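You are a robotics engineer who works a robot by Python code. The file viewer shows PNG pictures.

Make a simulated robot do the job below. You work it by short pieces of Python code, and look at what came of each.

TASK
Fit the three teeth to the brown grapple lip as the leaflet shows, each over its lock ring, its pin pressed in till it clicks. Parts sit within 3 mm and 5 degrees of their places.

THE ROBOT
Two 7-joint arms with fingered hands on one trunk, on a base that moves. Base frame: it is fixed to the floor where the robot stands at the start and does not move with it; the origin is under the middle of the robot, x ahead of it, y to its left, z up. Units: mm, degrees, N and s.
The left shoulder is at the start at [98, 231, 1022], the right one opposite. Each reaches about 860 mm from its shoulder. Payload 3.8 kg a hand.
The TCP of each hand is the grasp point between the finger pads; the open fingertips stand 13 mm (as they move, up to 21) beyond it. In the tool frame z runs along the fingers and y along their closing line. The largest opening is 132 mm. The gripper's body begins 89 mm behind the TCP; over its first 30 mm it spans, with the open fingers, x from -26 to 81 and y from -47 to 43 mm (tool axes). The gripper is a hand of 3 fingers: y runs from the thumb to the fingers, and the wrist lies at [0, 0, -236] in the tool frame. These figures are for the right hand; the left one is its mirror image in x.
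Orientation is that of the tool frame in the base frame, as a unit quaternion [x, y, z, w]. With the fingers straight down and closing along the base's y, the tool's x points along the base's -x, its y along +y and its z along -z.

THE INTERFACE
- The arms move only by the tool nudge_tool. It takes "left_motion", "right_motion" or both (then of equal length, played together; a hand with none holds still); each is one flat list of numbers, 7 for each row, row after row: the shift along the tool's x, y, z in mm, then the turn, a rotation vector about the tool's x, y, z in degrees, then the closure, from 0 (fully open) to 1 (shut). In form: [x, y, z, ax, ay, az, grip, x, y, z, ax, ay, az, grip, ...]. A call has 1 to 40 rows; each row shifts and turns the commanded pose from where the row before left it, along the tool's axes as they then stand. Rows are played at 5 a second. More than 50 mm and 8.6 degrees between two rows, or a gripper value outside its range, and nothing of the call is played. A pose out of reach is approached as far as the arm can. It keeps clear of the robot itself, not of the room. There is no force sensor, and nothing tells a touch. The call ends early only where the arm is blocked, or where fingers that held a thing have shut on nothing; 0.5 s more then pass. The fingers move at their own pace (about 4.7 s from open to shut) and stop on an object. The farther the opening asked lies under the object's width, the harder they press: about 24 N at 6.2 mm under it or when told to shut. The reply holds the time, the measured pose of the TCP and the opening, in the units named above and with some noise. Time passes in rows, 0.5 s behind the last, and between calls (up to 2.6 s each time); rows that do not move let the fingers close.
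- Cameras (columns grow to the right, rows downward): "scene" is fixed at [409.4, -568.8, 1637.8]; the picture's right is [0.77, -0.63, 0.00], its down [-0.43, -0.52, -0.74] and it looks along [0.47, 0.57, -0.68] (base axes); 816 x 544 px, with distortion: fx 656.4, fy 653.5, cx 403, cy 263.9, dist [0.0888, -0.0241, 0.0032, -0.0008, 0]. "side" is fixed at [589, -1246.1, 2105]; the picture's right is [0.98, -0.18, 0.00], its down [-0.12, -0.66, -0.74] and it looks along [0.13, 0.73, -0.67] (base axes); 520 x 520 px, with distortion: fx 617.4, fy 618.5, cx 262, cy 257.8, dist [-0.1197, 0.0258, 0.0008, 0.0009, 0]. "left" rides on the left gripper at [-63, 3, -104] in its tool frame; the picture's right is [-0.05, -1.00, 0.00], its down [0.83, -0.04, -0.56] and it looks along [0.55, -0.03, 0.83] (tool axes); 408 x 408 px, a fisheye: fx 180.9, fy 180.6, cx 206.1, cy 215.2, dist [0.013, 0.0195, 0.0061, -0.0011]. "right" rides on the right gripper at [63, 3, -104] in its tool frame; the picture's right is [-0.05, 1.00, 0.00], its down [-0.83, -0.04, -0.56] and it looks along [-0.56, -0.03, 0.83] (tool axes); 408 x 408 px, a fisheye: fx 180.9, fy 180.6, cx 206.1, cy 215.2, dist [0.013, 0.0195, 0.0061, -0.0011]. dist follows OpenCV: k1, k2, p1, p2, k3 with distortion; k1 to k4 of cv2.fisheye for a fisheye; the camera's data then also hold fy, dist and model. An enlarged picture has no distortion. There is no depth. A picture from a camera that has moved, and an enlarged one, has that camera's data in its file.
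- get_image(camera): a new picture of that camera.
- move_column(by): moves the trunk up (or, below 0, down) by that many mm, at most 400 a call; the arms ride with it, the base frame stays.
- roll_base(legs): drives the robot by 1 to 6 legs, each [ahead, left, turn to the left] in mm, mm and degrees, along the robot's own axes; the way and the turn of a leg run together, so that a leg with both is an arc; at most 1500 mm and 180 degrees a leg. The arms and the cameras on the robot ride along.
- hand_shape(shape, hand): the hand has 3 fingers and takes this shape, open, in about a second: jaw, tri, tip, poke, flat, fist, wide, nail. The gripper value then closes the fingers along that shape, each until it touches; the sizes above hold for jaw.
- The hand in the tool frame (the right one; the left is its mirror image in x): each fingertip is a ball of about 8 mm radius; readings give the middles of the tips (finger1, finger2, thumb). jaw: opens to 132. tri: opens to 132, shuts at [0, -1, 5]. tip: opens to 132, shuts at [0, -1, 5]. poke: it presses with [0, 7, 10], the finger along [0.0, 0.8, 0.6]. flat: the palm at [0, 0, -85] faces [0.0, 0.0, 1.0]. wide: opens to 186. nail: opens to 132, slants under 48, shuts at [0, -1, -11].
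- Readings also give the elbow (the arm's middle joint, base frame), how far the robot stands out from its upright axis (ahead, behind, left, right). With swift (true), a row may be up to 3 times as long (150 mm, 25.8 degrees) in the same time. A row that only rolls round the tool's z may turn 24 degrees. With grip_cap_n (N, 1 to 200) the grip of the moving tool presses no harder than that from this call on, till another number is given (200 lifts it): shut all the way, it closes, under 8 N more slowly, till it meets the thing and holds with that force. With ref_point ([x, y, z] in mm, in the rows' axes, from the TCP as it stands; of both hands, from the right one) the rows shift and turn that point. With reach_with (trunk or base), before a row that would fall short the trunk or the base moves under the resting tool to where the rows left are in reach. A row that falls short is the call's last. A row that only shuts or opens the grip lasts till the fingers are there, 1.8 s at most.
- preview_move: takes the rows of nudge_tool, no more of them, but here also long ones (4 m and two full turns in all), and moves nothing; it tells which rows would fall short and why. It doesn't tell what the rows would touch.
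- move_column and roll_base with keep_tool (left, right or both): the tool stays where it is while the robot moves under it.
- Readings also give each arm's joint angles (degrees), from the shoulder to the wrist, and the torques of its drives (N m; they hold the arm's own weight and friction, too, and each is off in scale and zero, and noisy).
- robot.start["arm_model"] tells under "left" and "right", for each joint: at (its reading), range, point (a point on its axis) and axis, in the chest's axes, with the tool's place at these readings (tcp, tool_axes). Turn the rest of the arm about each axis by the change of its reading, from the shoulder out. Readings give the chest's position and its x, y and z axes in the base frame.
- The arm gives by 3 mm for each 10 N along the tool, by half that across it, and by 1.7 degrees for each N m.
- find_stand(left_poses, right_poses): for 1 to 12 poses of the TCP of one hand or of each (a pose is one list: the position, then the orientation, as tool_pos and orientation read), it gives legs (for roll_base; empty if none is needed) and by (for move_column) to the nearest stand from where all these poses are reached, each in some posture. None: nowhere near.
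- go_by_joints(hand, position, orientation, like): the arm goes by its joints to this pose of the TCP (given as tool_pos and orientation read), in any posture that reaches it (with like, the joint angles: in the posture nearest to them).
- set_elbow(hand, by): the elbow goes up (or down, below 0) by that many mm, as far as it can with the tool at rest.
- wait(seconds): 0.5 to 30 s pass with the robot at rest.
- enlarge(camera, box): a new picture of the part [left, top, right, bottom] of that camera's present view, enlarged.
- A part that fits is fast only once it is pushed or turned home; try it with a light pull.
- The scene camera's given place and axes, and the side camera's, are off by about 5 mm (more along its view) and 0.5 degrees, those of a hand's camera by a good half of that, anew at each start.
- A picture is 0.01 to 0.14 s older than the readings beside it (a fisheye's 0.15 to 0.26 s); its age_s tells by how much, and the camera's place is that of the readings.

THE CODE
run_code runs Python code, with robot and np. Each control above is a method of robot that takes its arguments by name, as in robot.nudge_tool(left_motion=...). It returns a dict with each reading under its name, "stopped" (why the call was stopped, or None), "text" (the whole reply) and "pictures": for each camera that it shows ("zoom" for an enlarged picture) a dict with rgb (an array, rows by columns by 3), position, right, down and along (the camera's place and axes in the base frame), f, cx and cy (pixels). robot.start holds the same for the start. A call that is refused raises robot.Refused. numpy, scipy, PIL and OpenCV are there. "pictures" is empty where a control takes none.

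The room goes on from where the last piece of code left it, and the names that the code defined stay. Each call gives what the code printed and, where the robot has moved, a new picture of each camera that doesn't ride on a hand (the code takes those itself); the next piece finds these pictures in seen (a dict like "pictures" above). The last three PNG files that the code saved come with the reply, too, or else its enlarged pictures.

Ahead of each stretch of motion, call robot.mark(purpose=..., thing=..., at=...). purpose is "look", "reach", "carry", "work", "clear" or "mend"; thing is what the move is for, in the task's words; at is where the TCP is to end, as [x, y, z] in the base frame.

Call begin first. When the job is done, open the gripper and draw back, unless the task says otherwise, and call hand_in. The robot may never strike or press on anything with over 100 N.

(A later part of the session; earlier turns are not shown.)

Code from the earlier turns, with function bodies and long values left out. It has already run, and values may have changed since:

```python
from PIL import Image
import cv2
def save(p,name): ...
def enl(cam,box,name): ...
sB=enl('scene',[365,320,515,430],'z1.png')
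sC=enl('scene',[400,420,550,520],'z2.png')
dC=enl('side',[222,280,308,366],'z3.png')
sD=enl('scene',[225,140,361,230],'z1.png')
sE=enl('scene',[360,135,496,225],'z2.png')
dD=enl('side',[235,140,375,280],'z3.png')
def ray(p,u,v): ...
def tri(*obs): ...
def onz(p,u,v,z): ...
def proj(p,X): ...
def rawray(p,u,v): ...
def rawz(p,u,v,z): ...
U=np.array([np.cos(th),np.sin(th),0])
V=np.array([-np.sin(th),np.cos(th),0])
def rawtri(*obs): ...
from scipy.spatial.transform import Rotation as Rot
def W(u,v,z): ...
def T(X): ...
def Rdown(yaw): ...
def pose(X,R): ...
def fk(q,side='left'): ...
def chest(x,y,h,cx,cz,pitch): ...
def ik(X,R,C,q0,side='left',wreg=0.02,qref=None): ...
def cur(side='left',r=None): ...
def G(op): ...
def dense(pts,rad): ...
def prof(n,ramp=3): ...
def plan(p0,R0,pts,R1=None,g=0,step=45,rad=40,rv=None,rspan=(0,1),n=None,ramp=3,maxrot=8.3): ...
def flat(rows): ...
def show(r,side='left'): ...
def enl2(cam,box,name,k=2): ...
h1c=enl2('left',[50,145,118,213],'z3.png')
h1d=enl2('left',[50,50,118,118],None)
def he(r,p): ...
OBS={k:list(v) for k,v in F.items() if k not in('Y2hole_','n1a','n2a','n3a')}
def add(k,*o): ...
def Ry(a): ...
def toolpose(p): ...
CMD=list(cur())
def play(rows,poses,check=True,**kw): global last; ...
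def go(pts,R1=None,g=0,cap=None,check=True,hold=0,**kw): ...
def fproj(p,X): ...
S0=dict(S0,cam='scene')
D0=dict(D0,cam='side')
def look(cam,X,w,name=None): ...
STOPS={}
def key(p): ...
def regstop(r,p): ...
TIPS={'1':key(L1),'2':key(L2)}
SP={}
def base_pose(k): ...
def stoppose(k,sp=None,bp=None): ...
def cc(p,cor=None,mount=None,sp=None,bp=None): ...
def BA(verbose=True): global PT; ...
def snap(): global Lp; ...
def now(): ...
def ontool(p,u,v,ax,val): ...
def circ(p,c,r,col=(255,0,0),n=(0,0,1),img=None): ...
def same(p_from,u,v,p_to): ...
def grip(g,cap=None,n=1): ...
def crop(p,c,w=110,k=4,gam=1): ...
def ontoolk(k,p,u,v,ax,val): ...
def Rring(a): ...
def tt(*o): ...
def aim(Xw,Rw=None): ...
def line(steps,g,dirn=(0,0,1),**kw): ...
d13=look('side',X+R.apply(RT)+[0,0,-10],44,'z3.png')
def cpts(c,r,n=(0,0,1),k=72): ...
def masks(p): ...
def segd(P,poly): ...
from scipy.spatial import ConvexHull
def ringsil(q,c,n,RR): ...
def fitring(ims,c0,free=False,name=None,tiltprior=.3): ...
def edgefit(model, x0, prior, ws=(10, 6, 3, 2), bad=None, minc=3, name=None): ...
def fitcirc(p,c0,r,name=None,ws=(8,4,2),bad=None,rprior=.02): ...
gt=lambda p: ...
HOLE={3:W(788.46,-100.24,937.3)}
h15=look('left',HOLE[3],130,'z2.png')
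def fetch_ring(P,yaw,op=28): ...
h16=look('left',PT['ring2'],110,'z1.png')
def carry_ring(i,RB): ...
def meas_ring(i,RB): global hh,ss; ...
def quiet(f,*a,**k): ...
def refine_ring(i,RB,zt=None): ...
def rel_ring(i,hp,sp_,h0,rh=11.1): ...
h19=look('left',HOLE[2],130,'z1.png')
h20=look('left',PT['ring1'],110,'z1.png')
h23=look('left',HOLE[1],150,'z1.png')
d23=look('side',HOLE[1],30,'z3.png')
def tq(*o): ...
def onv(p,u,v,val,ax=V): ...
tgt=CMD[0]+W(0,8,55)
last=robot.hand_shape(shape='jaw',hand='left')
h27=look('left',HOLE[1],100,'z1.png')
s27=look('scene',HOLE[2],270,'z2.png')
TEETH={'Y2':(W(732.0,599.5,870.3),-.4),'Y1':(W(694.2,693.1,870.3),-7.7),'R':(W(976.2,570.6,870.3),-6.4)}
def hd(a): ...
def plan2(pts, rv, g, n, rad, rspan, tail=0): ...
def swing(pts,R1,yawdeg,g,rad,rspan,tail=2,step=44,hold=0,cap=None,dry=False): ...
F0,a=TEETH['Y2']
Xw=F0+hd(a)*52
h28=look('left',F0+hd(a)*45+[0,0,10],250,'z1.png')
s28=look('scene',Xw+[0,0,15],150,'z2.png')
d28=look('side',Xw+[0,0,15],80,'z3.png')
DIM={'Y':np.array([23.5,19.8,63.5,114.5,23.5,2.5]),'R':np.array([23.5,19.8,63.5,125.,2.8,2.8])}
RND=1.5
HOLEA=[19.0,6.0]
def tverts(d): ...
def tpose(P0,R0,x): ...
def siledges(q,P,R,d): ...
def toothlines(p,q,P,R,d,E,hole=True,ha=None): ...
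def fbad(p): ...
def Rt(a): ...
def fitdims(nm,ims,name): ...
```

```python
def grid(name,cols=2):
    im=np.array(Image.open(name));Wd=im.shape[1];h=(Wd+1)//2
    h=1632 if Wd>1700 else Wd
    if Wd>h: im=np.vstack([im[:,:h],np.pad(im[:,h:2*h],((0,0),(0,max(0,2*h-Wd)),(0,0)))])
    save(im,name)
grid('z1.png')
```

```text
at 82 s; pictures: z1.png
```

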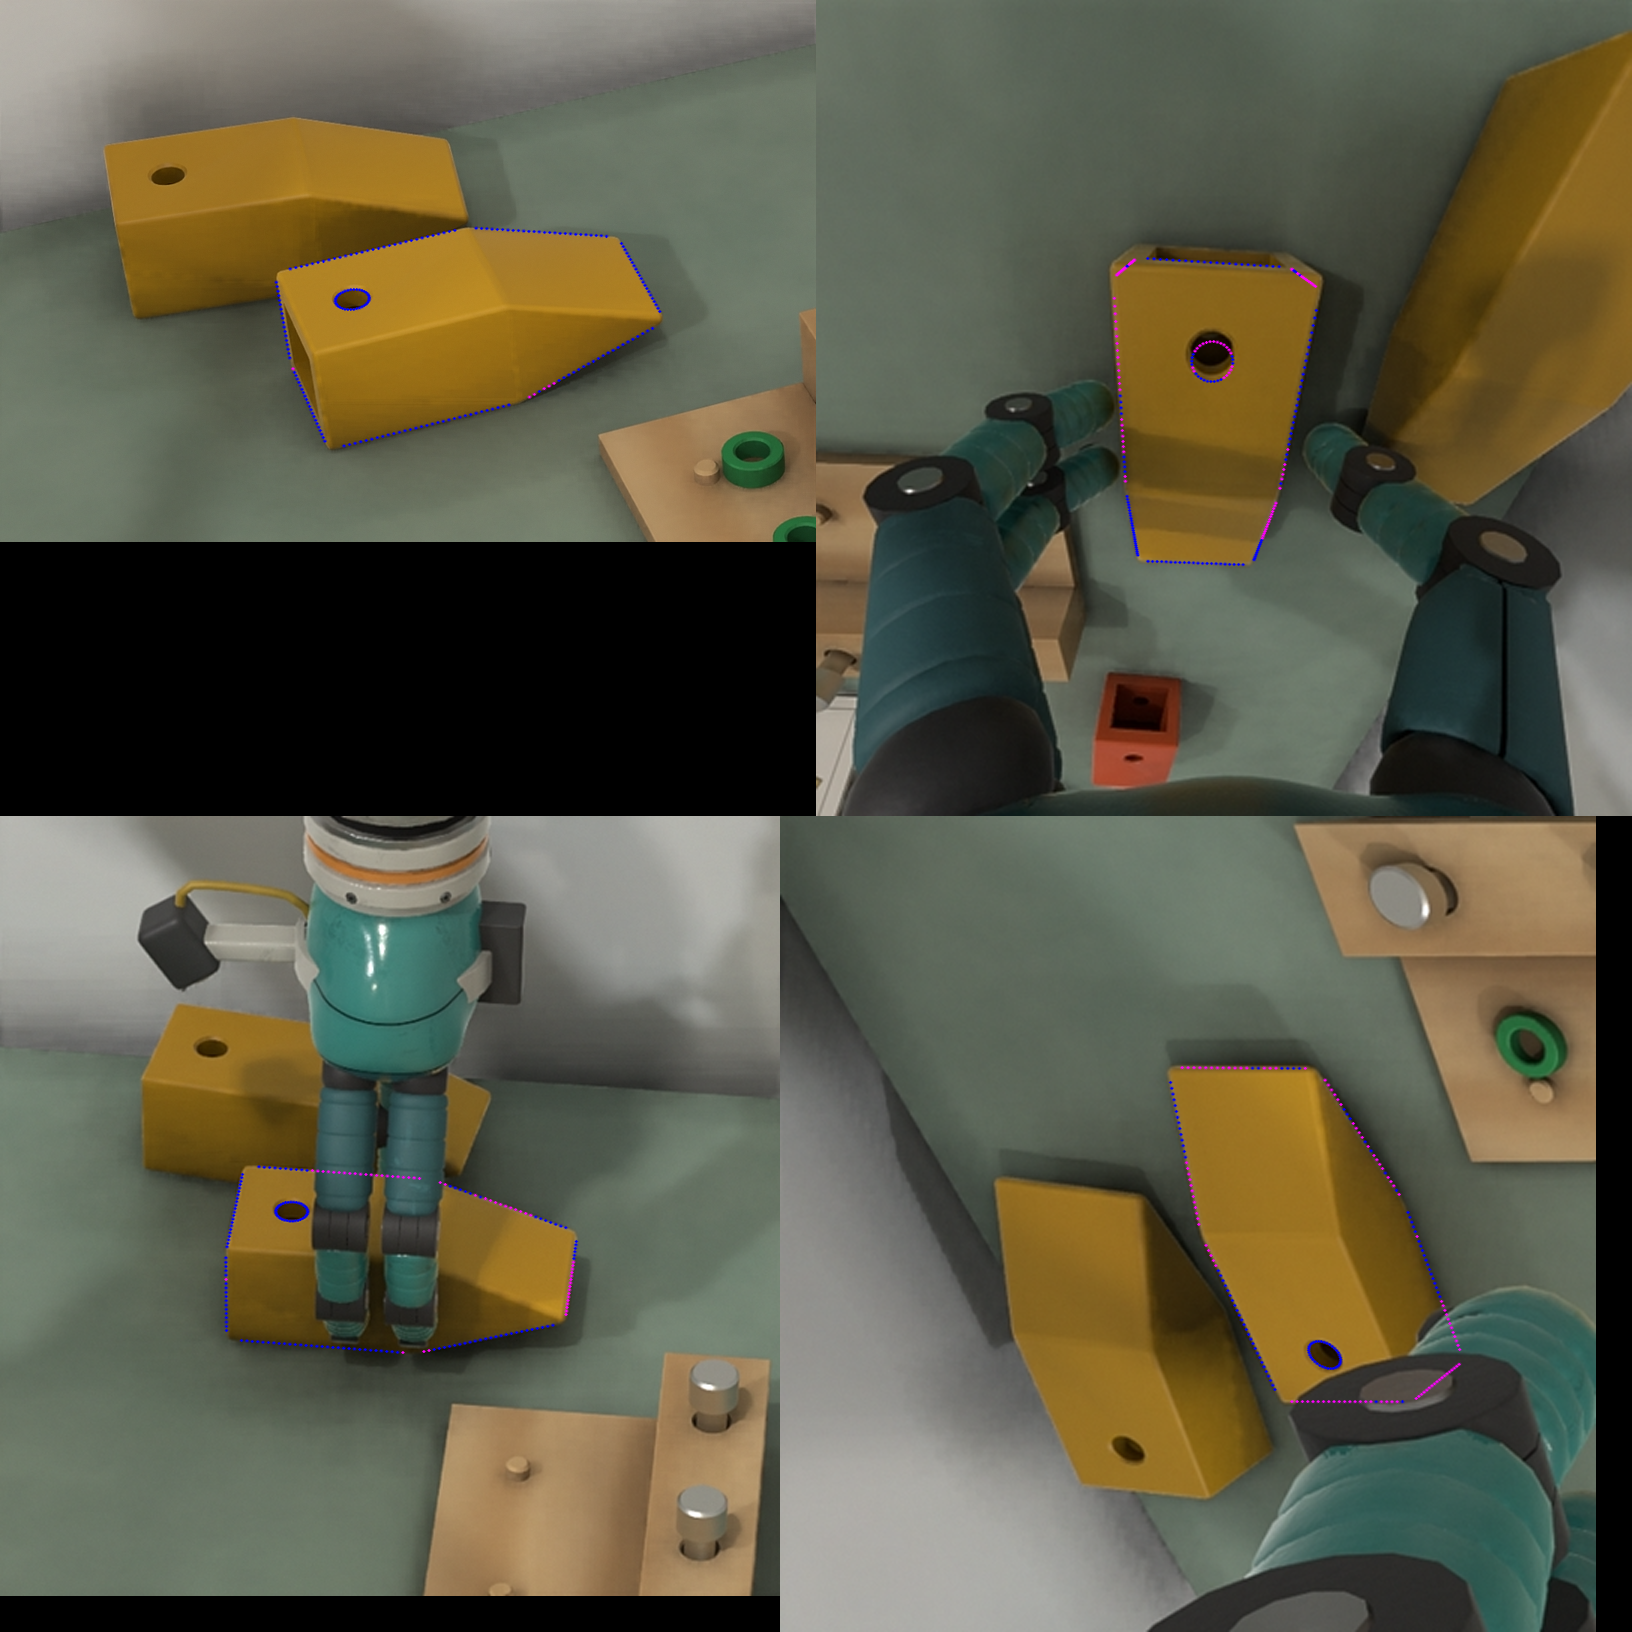

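```python
print('pred',[ (k,proj(cc(h28),PT[k]).round()) for k in ('Y2hole','Rhole','blkTR','blkTL','peg1')])
add('Y2hole',h28,394,354);add('Rhole',h28,317,758.5);add('blkTR',h28,250,681)
add('hole1',h27,403.5,430.5);add('n1b',h27,423,616)
add('hole3',h15,392.5,419);add('n3b',h15,412,585)
add('hole2',h19,399,417);add('n2b',h19,419,583)
add('hole1',h23,403.5,420.5);add('n1b',h23,421,559)
add('ring2',h16,423,403);add('peg2',h16,535,545);add('ring1',h20,421,402);add('peg1',h20,412,509)
add('Y2hole',s28,315,295);add('Y2hole',d28,291,393.5);add('Y1hole',s28,148.5,184);add('Y1hole',d28,211,231)
BA(['hol','Y1h','Y2h','Rho','pin','tra','n1b','n3b'])
for nm,k in TIPS.items():
    X,R=stoppose(k);print(nm,[R.inv().apply(PT['t'+c+nm]-X)-STOPS[k]['r']['left_fingertips'][i] for i,c in enumerate('ABT') if 't'+c+nm in PT])
```

```text
pred [('Y2hole', array([403., 363.])), ('Rhole', array([323., 769.])), ('blkTR', array([256., 691.])), ('blkTL', array([246., 649.])), ('peg1', array([161., 531.]))]
scene [ 6.03 -2.29 -2.48 -0.34  0.17  0.39]
side [ 1.21  1.45  0.89 -0.05  0.3  -0.09]
right [ 1.14  4.51 -2.23 -0.15 -0.02 -0.15]
mount [-2.59  3.92 -1.83  0.05  0.25  0.14] cost 91.3259297734883
stop [ 863.79  264.54 1196.11] [ 0.24 -0.83 -1.38] [-0.04 -0.03  0.  ]
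stop [842.67 406.94 924.58] [ 0.06  0.25 -0.36] [ 0.   -0.01  0.  ]
stop [852.32 409.78 872.37] [-0.81 -0.65  0.25] [-0.01  0.01 -0.  ]
stop [851.12 410.8  932.22] [ 0.74 -0.42 -0.66] [ 0.    0.   -0.04]
Traceback (most recent call last):
  File "code65", line 10, in <module>
    BA(['hol','Y1h','Y2h','Rho','pin','tra','n1b','n3b'])
    ~~^^^^^^^^^^^^^^^^^^^^^^^^^^^^^^^^^^^^^^^^^^^^^^^^^^^
  File "code22", line 54, in BA
    if k in SP: print('stop',T(bp[k][0]),T(SP[k][:3]),SP[k][3:])
                               ~~^^^
KeyError: (np.float64(789.2), np.float64(-316.1), np.float64(1054.5), np.float64(-0.553), np.float64(-0.034), np.float64(-0.832))
at 82 s; pictures: none, as the robot has not moved
```

```python
for k in list(SP):
    print('stop',T(base_pose(k)[0]),T(SP[k][:3]),SP[k][3:])
for k in ('hole1','hole2','hole3','Y1hole','Y2hole','Rhole','pin1','pin2','pin3','trayBL','trayBLb','n1b'): print(k,T(PT[k]),[np.round(proj(cc(p),PT[k])-[u,v],1) for p,u,v in OBS[k] if p is h28])
def chroma(p):
    im=p['rgb'].astype(float)+2;y=(im[...,0]-im[...,2])/(im[...,0]+im[...,2]);y=np.clip((y-.05)/.7,0,1)*255
    q=dict(p);q['orig']=p;q['rgb']=np.repeat(y[...,None],3,2).astype(np.uint8);return q
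cbad=lambda p:fbad(p.get('orig',p))
TEETH['Y2']=(PT['Y2hole']-hd(-.4)*19-[0,0,19.8],-.4)
P,R,d,x=fitdims('Y2',[chroma(p) for p in (sD,h28,d28,h1c)],'z1.png') if False else (None,)*4
def fitdims(nm,ims,name):
    P0,a=TEETH[nm];R0=Rt(a);d0=DIM[nm[0]];qs=[cc(p) for p in ims];Es=[siledges(q,P0,R0,d0) for q in qs]
    def model(x):
        P,R=tpose(P0,R0,x);d=d0+x[6:12];out=[]
        for i,(p,q,E) in enumerate(zip(ims,qs,Es)):
            q=dict(q);q['position']=q['position']+x[14+3*i:17+3*i];out+=toothlines(p,q,P,R,d,E,False)
        return out
    pr=np.r_[3,3,3,.005,.005,2,[1,1,2,2,1,1],1,.5,np.concatenate([[.5]*3 if p['cam']=='left' else [.01]*3 if p['cam']=='scene' else [.2]*3 for p in ims])]
    x=edgefit(model,np.zeros(len(pr)),pr,(5,4,3,2),cbad,name=name);P,R=tpose(P0,R0,x);grid(name)
    print(nm,T(P),(R*Rt(0).inv()).as_rotvec(degrees=True),'dims',d0+x[6:12],[T(x[14+3*i:17+3*i]) for i in range(len(ims))]);print('hole in tooth',R.inv().apply(PT[nm+'hole']-P));return P,R,d0+x[6:12],x
_=fitdims('Y2',[sD,h28,d28,h1c],'z1.png')
```

```text
stop [ 863.79  264.54 1196.11] [ 0.24 -0.83 -1.38] [-0.04 -0.03  0.  ]
stop [842.67 406.94 924.58] [ 0.06  0.25 -0.36] [ 0.   -0.01  0.  ]
stop [852.32 409.78 872.37] [-0.81 -0.65  0.25] [-0.01  0.01 -0.  ]
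stop [851.12 410.8  932.22] [ 0.74 -0.42 -0.66] [ 0.    0.   -0.04]
stop [ 787.88 -101.4   949.82] [-1.01 -1.05 -0.  ] [0. 0. 0.]
stop [787.23   8.59 948.56] [ 0.48  1.17 -0.86] [0. 0. 0.]
stop [787.64 -99.65 938.9 ] [ 0.15 -0.37  0.02] [-0.  0. -0.]
stop [789.32  10.34 938.41] [ 0.27 -0.08 -0.31] [ 0. -0. -0.]
stop [788.89 120.43 938.23] [ 0.4   0.2  -0.03] [-0.  0. -0.]
stop [789.01 122.95 993.91] [-1.02 -0.13  0.25] [ 0.    0.01 -0.  ]
stop [783.99 599.66 878.2 ] [1.14 1.08 2.67] [-0.02 -0.04  0.03]
stop [852.55 456.72 860.43] [-0.7   0.49  0.04] [ 0.   -0.01  0.01]
stop [851.82 504.14 862.49] [-0.57  0.51  0.33] [-0. -0. -0.]
hole1 [789.09 119.87 937.39] []
hole2 [788.63   9.96 937.41] []
hole3 [788.05 -99.94 937.48] []
Y1hole [713.27 689.27 889.78] []
Y2hole [751.09 598.29 889.77] [array([-0.1,  0. ])]
Rhole [994.75 567.   889.75] [array([0.6, 1.7])]
pin1 [898.59 504.59 905.  ] []
pin2 [898.22 439.47 905.03] []
pin3 [897.9  374.26 905.09] []
trayBL [810.68 339.93 857.58] []
trayBLb [810.86 340.59 850.32] []
n1b [763.04 106.88 934.74] []
edgefit n 510 med 0.25
Y2 [731.64 599.06 870.04] [-0.    0.   -0.58] dims [ 23.95  19.77  64.03 114.7   24.18   2.16] [array([ 0., -0.,  0.]), array([0.17, 0.13, 0.09]), array([-0.04,  0.  , -0.03]), array([-0.15,  0.69,  0.12])]
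hole in tooth [19.45 -0.58 19.73]
at 82 s; pictures: z1.png
```

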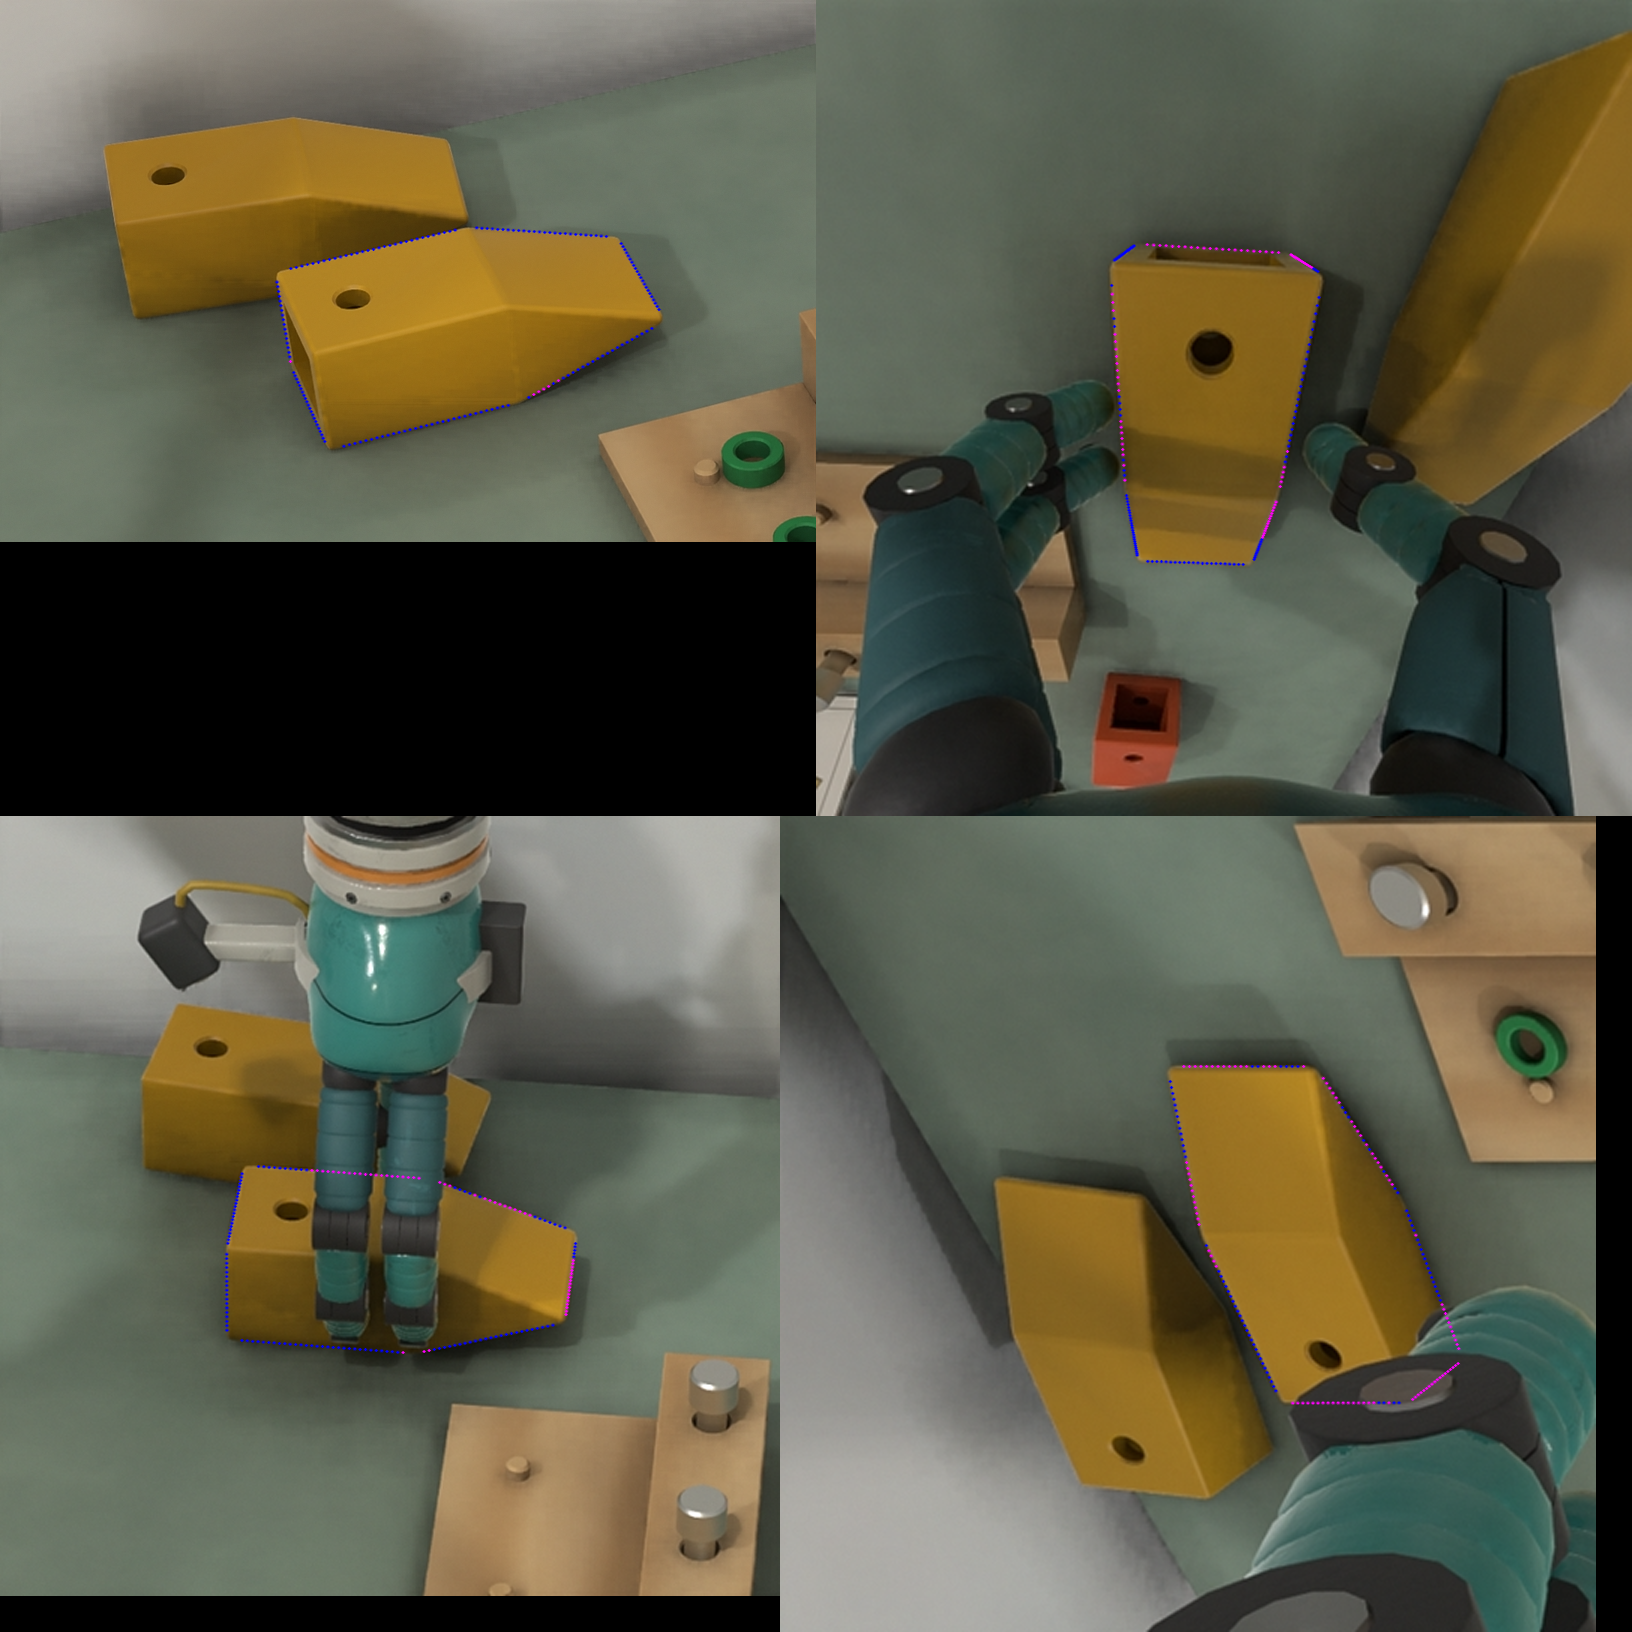

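```python
DIM['Y']=np.array([24.,19.8,64,114.7,24.05,2.15]);HOLEA[:]=[19.45,6.0]
ND=np.array([16.,25.,16.,26.,3.,3.,11.35])
def seg(a,b,k=None):
    a=np.array(a,float);b=np.array(b,float);t=np.linspace(.08,.92,k or max(4,int(np.linalg.norm(b-a)/1.5)))[:,None];return a+t*(b-a)
def nverts(nd):
    w,h,l1,l2,c,cz,r=nd;v=[]
    for x,a,z0,z1 in ((15,w,0,-h),(-l1,w,0,-h),(-l2,w-c,-cz,-h+cz)): v+=[[x,a,z0],[x,-a,z0],[x,-a,z1],[x,a,z1]]
    return np.array(v)
def nsil(q,H,R):
    h=ConvexHull(proj(q,H+R.apply(nverts(ND)))).vertices;return [(i,j) for i,j in zip(h,np.roll(h,-1)) if max(i,j)>3]
def noselines(p,q,H,R,nd,E,circle=True):
    v=H+R.apply(nverts(nd));out=[(p,proj(q,seg(v[i],v[j],12))) for i,j in E]
    if circle: out.append((p,proj(q,cpts(H,nd[6],k=40))))
    return out
sets=[(sB,1),(sB,2),(sC,3),(dC,1),(dC,2),(dC,3),(h27,1),(h15,3),(h19,2),(s27,1),(s27,2),(d13,3),(d23,1)]
qs=[cc(p) for p,i in sets];Es=[nsil(q,PT['hole%d'%i],Rt(-.27)) for q,(p,i) in zip(qs,sets)]
def model(x):
    R=Rt(-.27+x[3]);out=[];k=0
    for (p,i),q,E in zip(sets,qs,Es):
        H=PT['hole2']+x[:3]+R.apply([0,(2-i)*(109.9+x[4]),0]);q=dict(q)
        if p['cam']=='left': q['position']=q['position']+x[12+3*k:15+3*k];k+=1
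        out+=noselines(p,q,H,R,ND+x[5:12],E,p['cam']!='side')
    return out
x=edgefit(model,np.zeros(21),np.r_[1,1,1,.5,.5,[1]*7,[2]*9],(6,4,3,2),lambda p:masks(p)[1])
NYAW=-.27+x[3];HOLE={i:PT['hole2']+x[:3]+Rt(NYAW).apply([0,(2-i)*(109.9+x[4]),0]) for i in (1,2,3)}
print(NYAW,{i:T(h) for i,h in HOLE.items()},ND+x[5:12],[T(x[12+3*k:15+3*k]) for k in range(3)]);ND=ND+x[5:12]
Pt,Rt0=_[0],_[1]
def ontooth(p,u,v):
    o,d=ray(cc(p),u,v);o=Rt0.inv().apply(o-Pt);d=Rt0.inv().apply(d);return o-d*o[0]/d[0]
rz=look('left',TEETH['R'][0],68,'z1.png')
```

```text
edgefit n 1023 med 0.24
-0.2919094298410986 {1: array([789.03, 119.85, 937.62]), 2: array([788.47,  10.01, 937.62]), 3: array([787.91, -99.84, 937.62])} [16.   24.1  15.98 25.98  2.98  3.09 11.3 ] [array([ 0.05, -0.02, -0.41]), array([-0.06, -0.06, -0.39]), array([-0.12, -0.14, -0.54])]
at 82 s; pictures: z1.png
```

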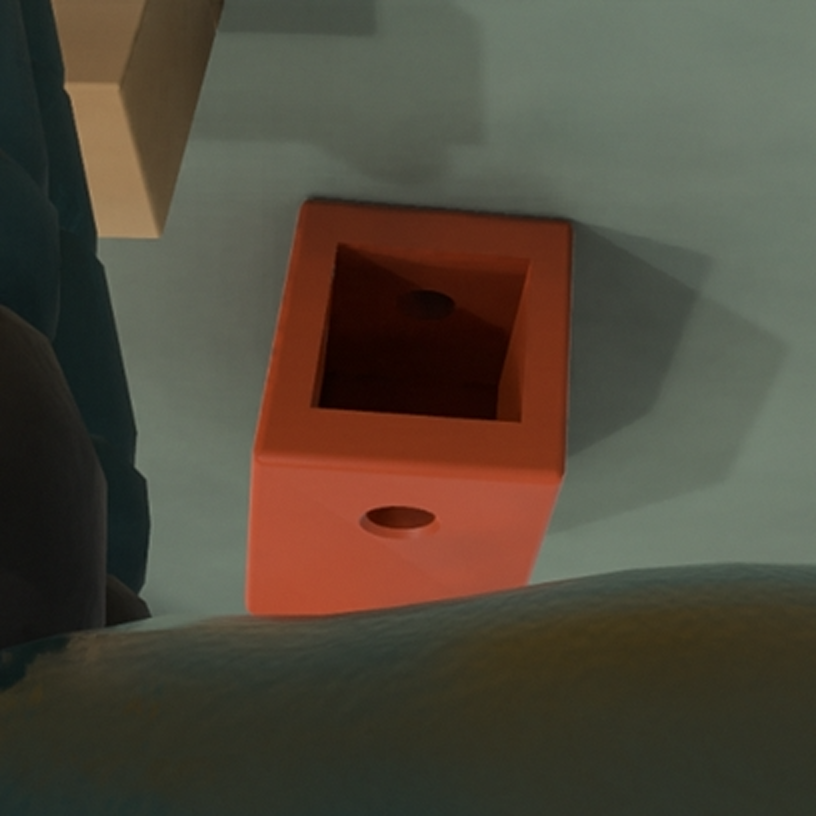

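```python
Hm=cv2.getPerspectiveTransform(np.float32([(303,197),(573,219),(565,476),(253,459)]),np.float32([(-24,-19.8),(24,-19.8),(24,19.8),(-24,19.8)]))
print(cv2.perspectiveTransform(np.float32([[(339,243),(529,259),(521,421),(311,407)]]),Hm))
X,R=stoppose(key(h28));INH=(R.inv().apply(Pt-X),R.inv()*Rt0);print(INH[0],INH[1].as_rotvec(degrees=True))
NA=hd(NYAW)
def seat(i): return HOLE[i]+NA*19.45-[0,0,12.05]
def tcp_for(i,gap,inh):
    Rw=Rt(NYAW+180)*inh[1].inv();return seat(i)-NA*(45.45+gap)-Rw.apply(inh[0]),Rw
INH=(np.array([-52.5,0,8.5]),INH[1])
Xw,Rw=tcp_for(3,10,INH);p0=CMD[0]
robot.mark(purpose='carry',thing='yellow tooth',at=list(Xw))
swing([[p0[0],p0[1],985],[Xw[0],Xw[1],990],Xw],Rw,-180,1,[70,55],(.07,.93),hold=2)
def fittooth(nm,i,inh,ws=(14,9,5,3,2),nose=True):
    X,R=now();P0=X+R.apply(inh[0]);R0=R*inh[1];d=DIM[nm[0]];c=P0+R0.apply([25,0,0])
    ims=[look('left',P0+R0.apply([15,0,10]),240),look('scene',c,200),look('side',c,86)];qs=[cc(p) for p in ims];ch=[chroma(p) for p in ims]
    Es=[siledges(q,P0,R0,d) for q in qs];Ns=[nsil(q,HOLE[i],Rt(NYAW)) for q in qs]
    def model(x):
        P,R_=tpose(P0,R0,x);out=[]
        for k,(p,pc,q,E,N) in enumerate(zip(ims,ch,qs,Es,Ns)):
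            q=dict(q)
            if k==0: q['position']=q['position']+x[6:9]+x[:3]
            out+=toothlines(pc,q,P,R_,d,E,False)
            if k==0 and nose: out+=noselines(p,q,HOLE[i],Rt(NYAW),ND,N)
        return out
    bad=lambda p:(masks(p['orig'])[1] if 'orig' in p else (chroma(p)['rgb'][...,0]>150)&~masks(p)[0])
    x=edgefit(model,np.zeros(9),np.r_[4,4,4,4,4,4,3,3,3],ws,bad);P,R_=tpose(P0,R0,x)
    out=[p['rgb'].copy() for p in ims]
    for p,pl in model(x):
        k=[j for j,p2 in enumerate(ims) if p2 is p.get('orig',p)][0]
        for a in pl:
            if abs(a).max()<2000: cv2.circle(out[k],tuple((a*16).astype(int).tolist()),16,(0,0,255),-1,cv2.LINE_AA,4)
    for k in range(3): save(out[k],'z%d.png'%(k+1))
    e=Rt(NYAW).inv().apply(P-seat(i));er=(Rt(NYAW).inv()*R_*Rt(NYAW+180).inv()*Rt(NYAW)).as_rotvec(degrees=True)
    print('face-seat',e,'rot err (roll,pitch,yaw)',er,'cam shift',T(x[6:9]+x[:3]),'in hand',R.inv().apply(P-X));return P,R_
Pm,Rm=fittooth('Y2',3,INH)
```

```text
[[[-16.53 -12.55]
  [ 16.43 -12.32]
  [ 16.59  12.6 ]
  [-16.67  12.41]]]
[-53.51   2.11  10.61] [179.98   0.18   0.37]
rows 32
t 88.5 stopped None | uvz [698.79 -99.03 934.1 ] rot [ 0.1  -0.13 -0.4 ] gap 43.0 tips [[-12.3, 30.0, 4.8], [12.2, 30.4, 4.7], [-0.1, -28.2, 3.6]]
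   q [129.1, 15.0, -78.3, 95.5, -76.8, 84.0, 20.6] tq [17.67, 7.77, 8.82, -1.36, 0.11, 0.03, -0.03] elbow uvz [ 777.04  187.62 1196.4 ]
he [ -60.92    3.84 -103.59] [-25.92  27.16 -90.19]
   cmd [699.45 -99.5  934.29] cam-derived [697.77 -98.4  932.98] diff [-1.68  1.1  -1.31] rotdiff [ 0.17 -0.47 -0.12]
edgefit n 448 med 0.44
face-seat [-55.29   2.73  -0.56] rot err (roll,pitch,yaw) [ 0.17 -1.21 -0.02] cam shift [ 0.57  0.42 -1.01] in hand [-53.88   1.96   8.58]
at 89 s; pictures: scene, side, z1.png, z2.png, z3.png
```

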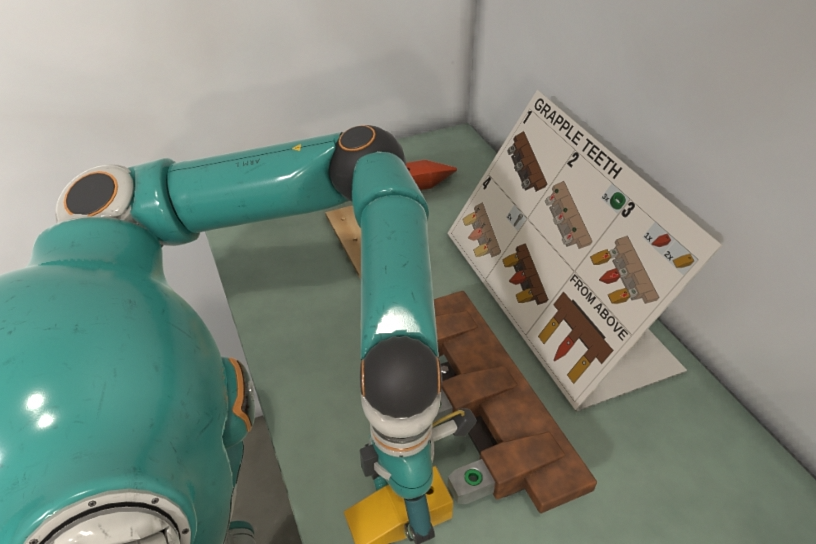

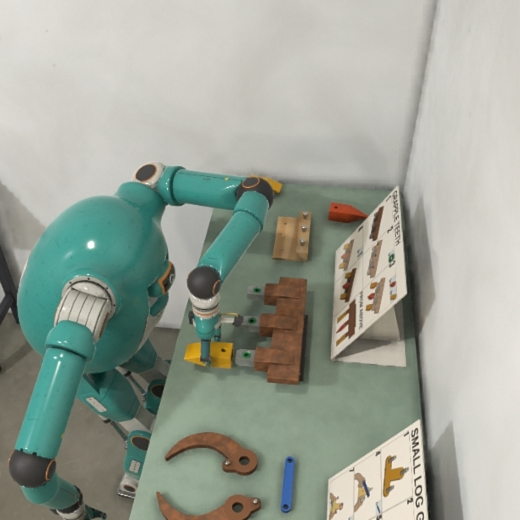

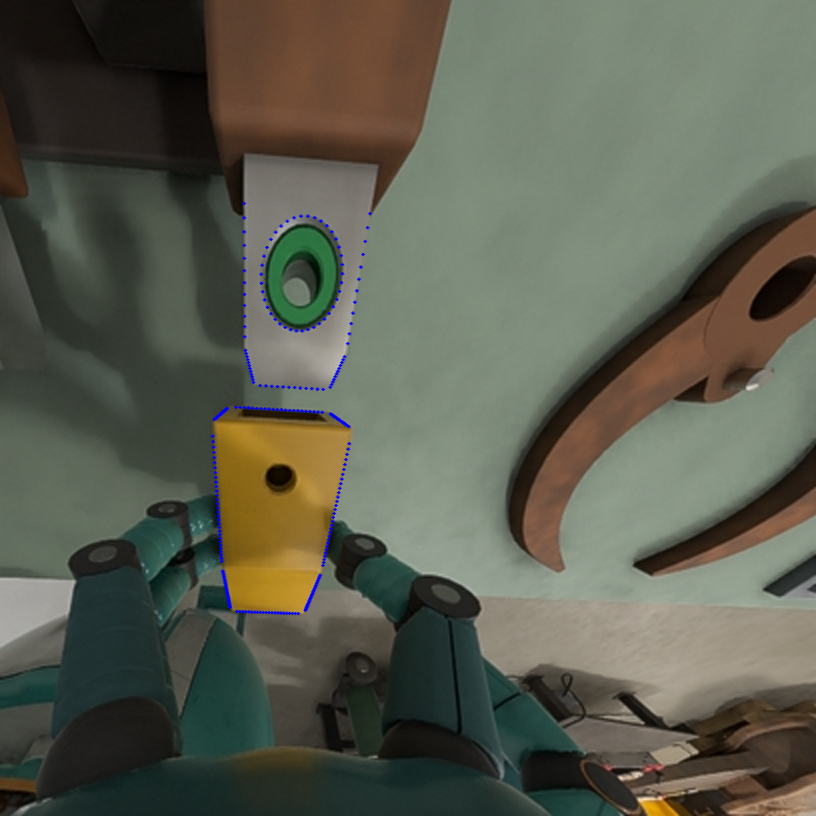

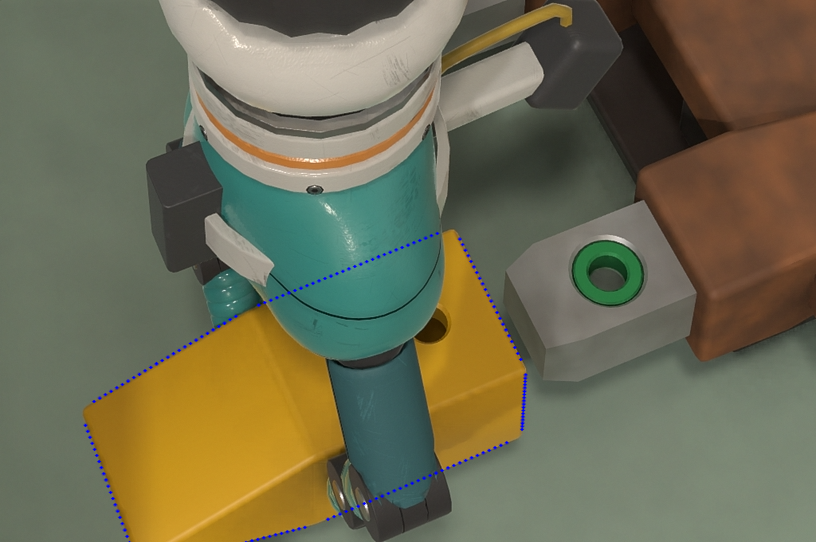

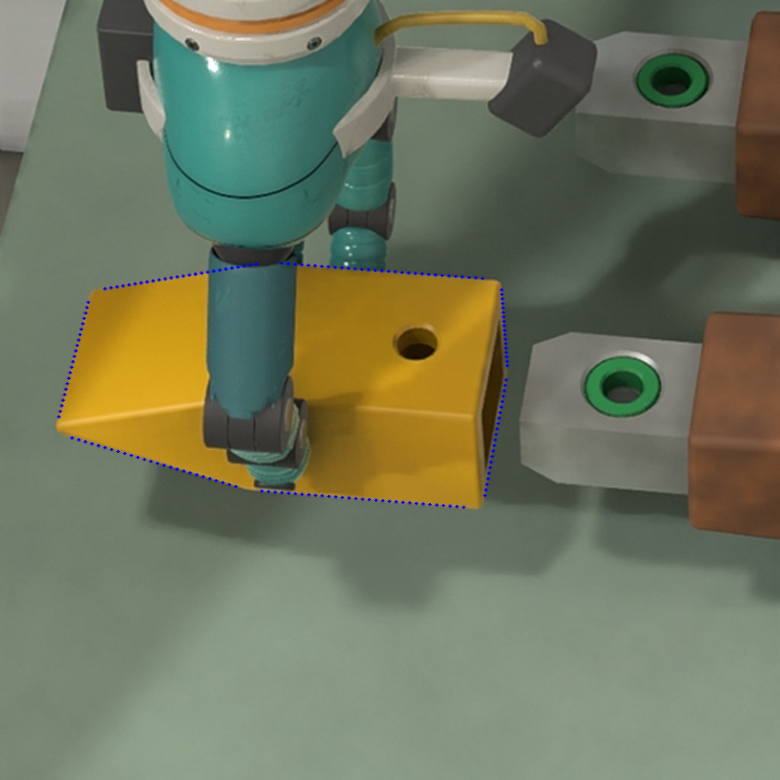

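```python
def insert_tooth(i,Pm,Rm,over=1.5,thing='yellow tooth'):
    X,R=now();dR=Rt(NYAW+180)*Rm.inv();Xs=seat(i)+dR.apply(X-Pm)
    tgt=CMD[0]+(Xs-X);Rn=dR*CMD[1]
    robot.mark(purpose='work',thing=thing,at=list(Xs))
    r1,p1=plan(CMD[0],CMD[1],[tgt-NA*44],Rn,g=1,n=3,ramp=1.2)
    steps=np.array([4,5,6,7,7,6,5,3.5,2]);steps*=(44+over)/steps.sum();d=Rn.inv().apply(NA)
    rows=np.vstack([r1]+[[*(d*s),0,0,0,1] for s in list(steps)+[0]])
    play(rows,[(tgt+NA*over,Rn)])
X,R=now();INH=(R.inv().apply(Pm-X),R.inv()*Rm)
insert_tooth(3,Pm,Rm)
Pm,Rm=fittooth('Y2',3,INH,nose=False)
```

```text
t 91.2 stopped None | uvz [ 753.92 -101.46  933.3 ] rot [ 0.63  1.18 -0.4 ] gap 43.0 tips [[-12.3, 30.0, 4.8], [12.2, 30.4, 4.7], [0.2, -27.9, 4.6]]
   q [126.8, 16.0, -78.6, 85.6, -76.4, 86.0, 9.4] tq [18.77, 8.86, 8.13, -1.8, -0.64, 0.13, -0.05] elbow uvz [ 784.59  193.49 1184.3 ]
he [ -63.73    3.63 -104.77] [-25.76  27.36 -90.01]
   cmd [ 756.42 -102.51  936.  ] cam-derived [ 755.59 -101.44  933.38] diff [-0.83  1.07 -2.62] rotdiff [ 0.28 -0.26 -0.24]
edgefit n 336 med 0.4
face-seat [ 0.62 -0.37  0.55] rot err (roll,pitch,yaw) [-0.89 -0.27  0.02] cam shift [ 0.22 -0.11  1.24] in hand [-53.2    1.49   6.04]
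at 91 s; pictures: scene, side, z1.png, z2.png, z3.png
```

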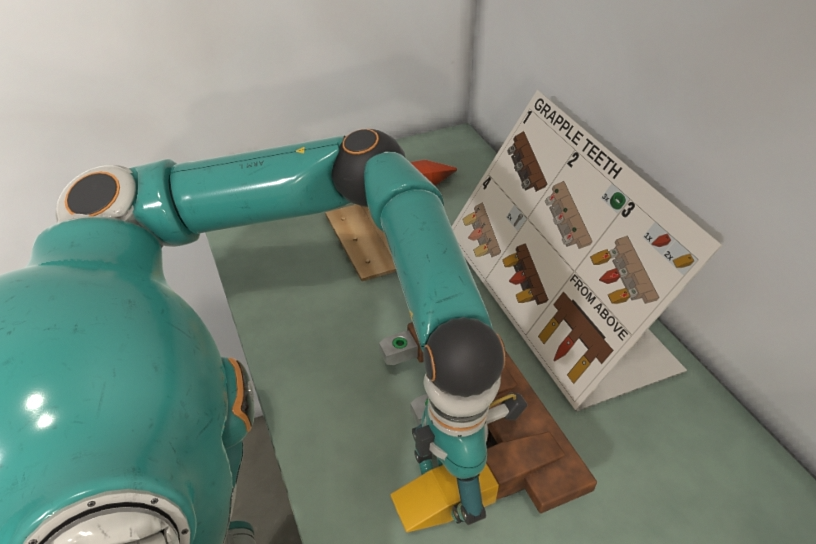

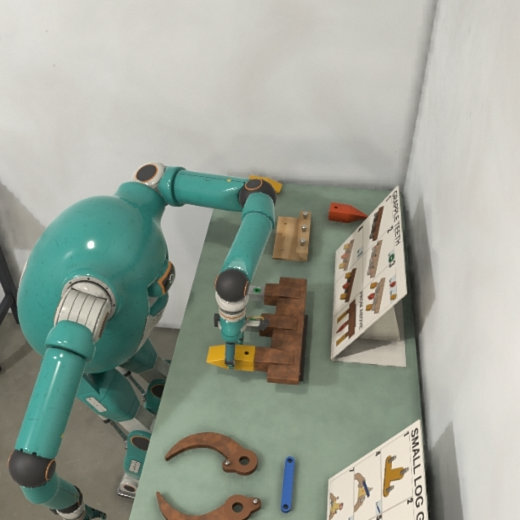

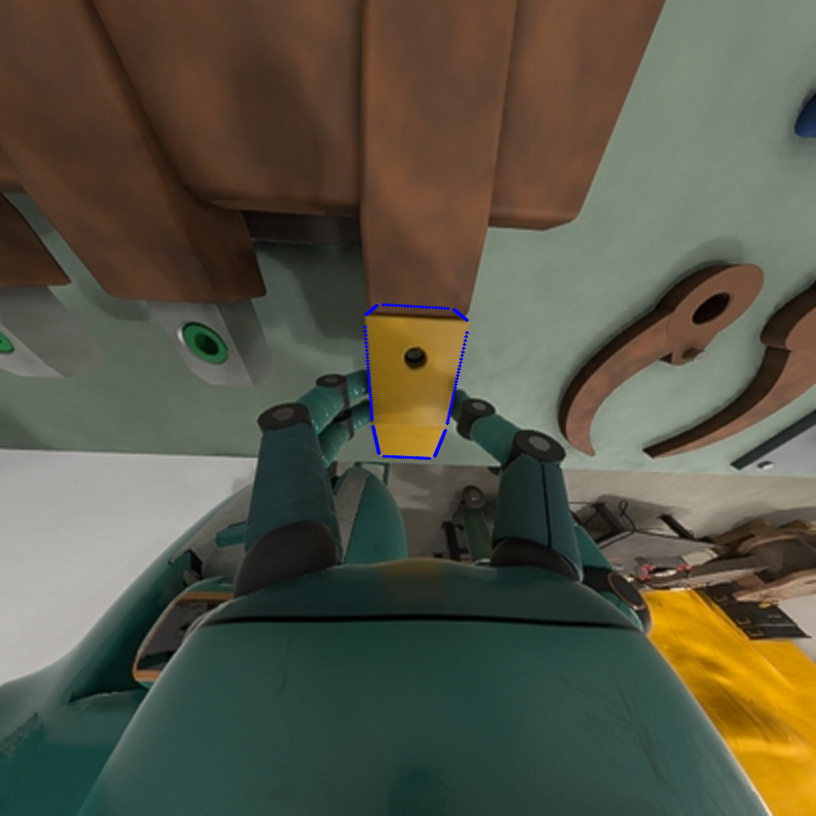

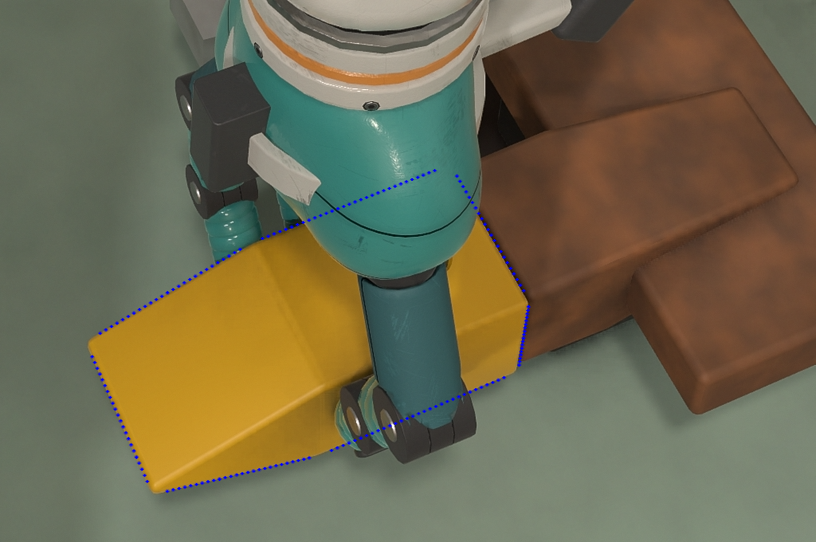

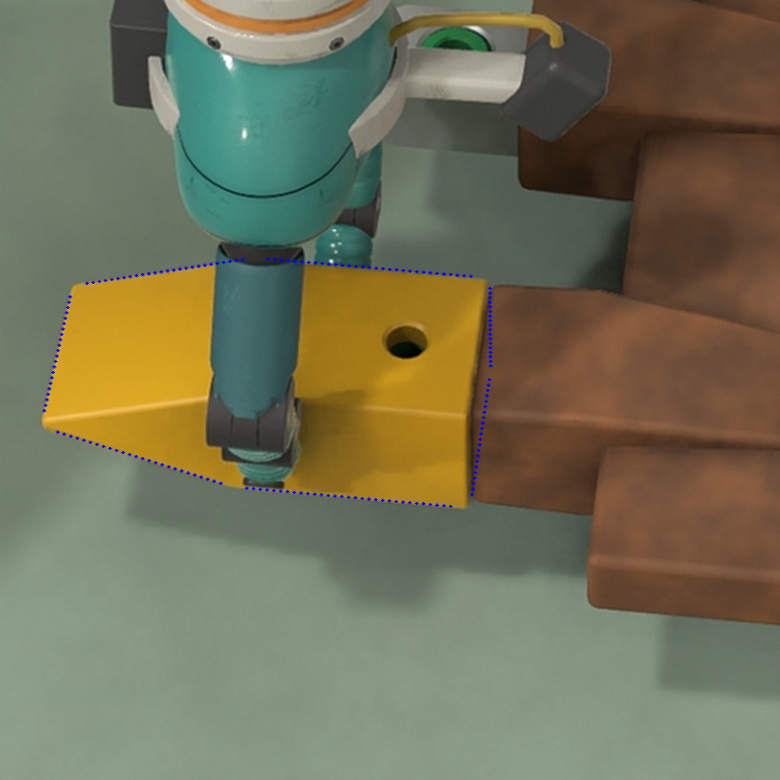

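```python
robot.mark(purpose='clear',thing='yellow tooth',at=list(CMD[0]))
grip(G(60))
h30=look('left',HOLE[3]+[0,0,8],80,'z2.png')
TEETH['R']=(PT['Rhole']-hd(-6.4)*19.45+V*.5-[0,0,19.8],-6.4);TEETH['Y1']=(PT['Y1hole']-hd(-7.7)*19.45+V*.5-[0,0,19.8],-7.7)
DIM['R'][:3]=DIM['Y'][:3]
fy=fitdims('Y1',[sD,d28,h1c],'z1.png')
fr=fitdims('R',[sE,dD,h1d,h28],'z1.png')
```

```text
t 92.4 stopped None | uvz [ 755.96 -102.01  932.6 ] rot [ 0.5   1.09 -0.28] gap 59.6 tips [[-12.2, 37.6, 4.9], [11.5, 38.5, 4.9], [0.2, -38.9, 3.6]]
   q [126.8, 16.0, -78.6, 85.3, -76.5, 86.1, 9.1] tq [15.03, 5.01, 5.32, -0.38, 0.06, -0.01, -0.02] elbow uvz [ 784.59  193.49 1184.3 ]
he [ -62.71    4.41 -104.71] [-25.85  27.25 -90.03]
   cmd [ 756.42 -102.51  936.  ] cam-derived [ 756.62 -100.98  932.61] diff [ 0.21  1.53 -3.39] rotdiff [ 0.26 -0.41 -0.15]
edgefit n 355 med 0.27
Y1 [694.   692.05 870.86] [-0.   -0.   -8.34] dims [ 23.63  19.89  64.08 114.56  23.78   2.25] [array([ 0., -0., -0.]), array([-0.47, -0.13,  0.36]), array([-0.04,  0.02,  1.34])]
hole in tooth [19.47  0.05 18.93]
edgefit n 481 med 0.24
R [975.39 568.82 870.54] [-0.    0.   -7.17] dims [ 23.79  19.9   64.   124.97   4.16   2.06] [array([0., 0., 0.]), array([ 0.02, -0.05, -0.06]), array([-0.46, -1.15, -0.06]), array([-2.02, -0.31,  2.66])]
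hole in tooth [19.44  0.6  19.21]
at 92 s; pictures: scene, side, z2.png, z1.png
```

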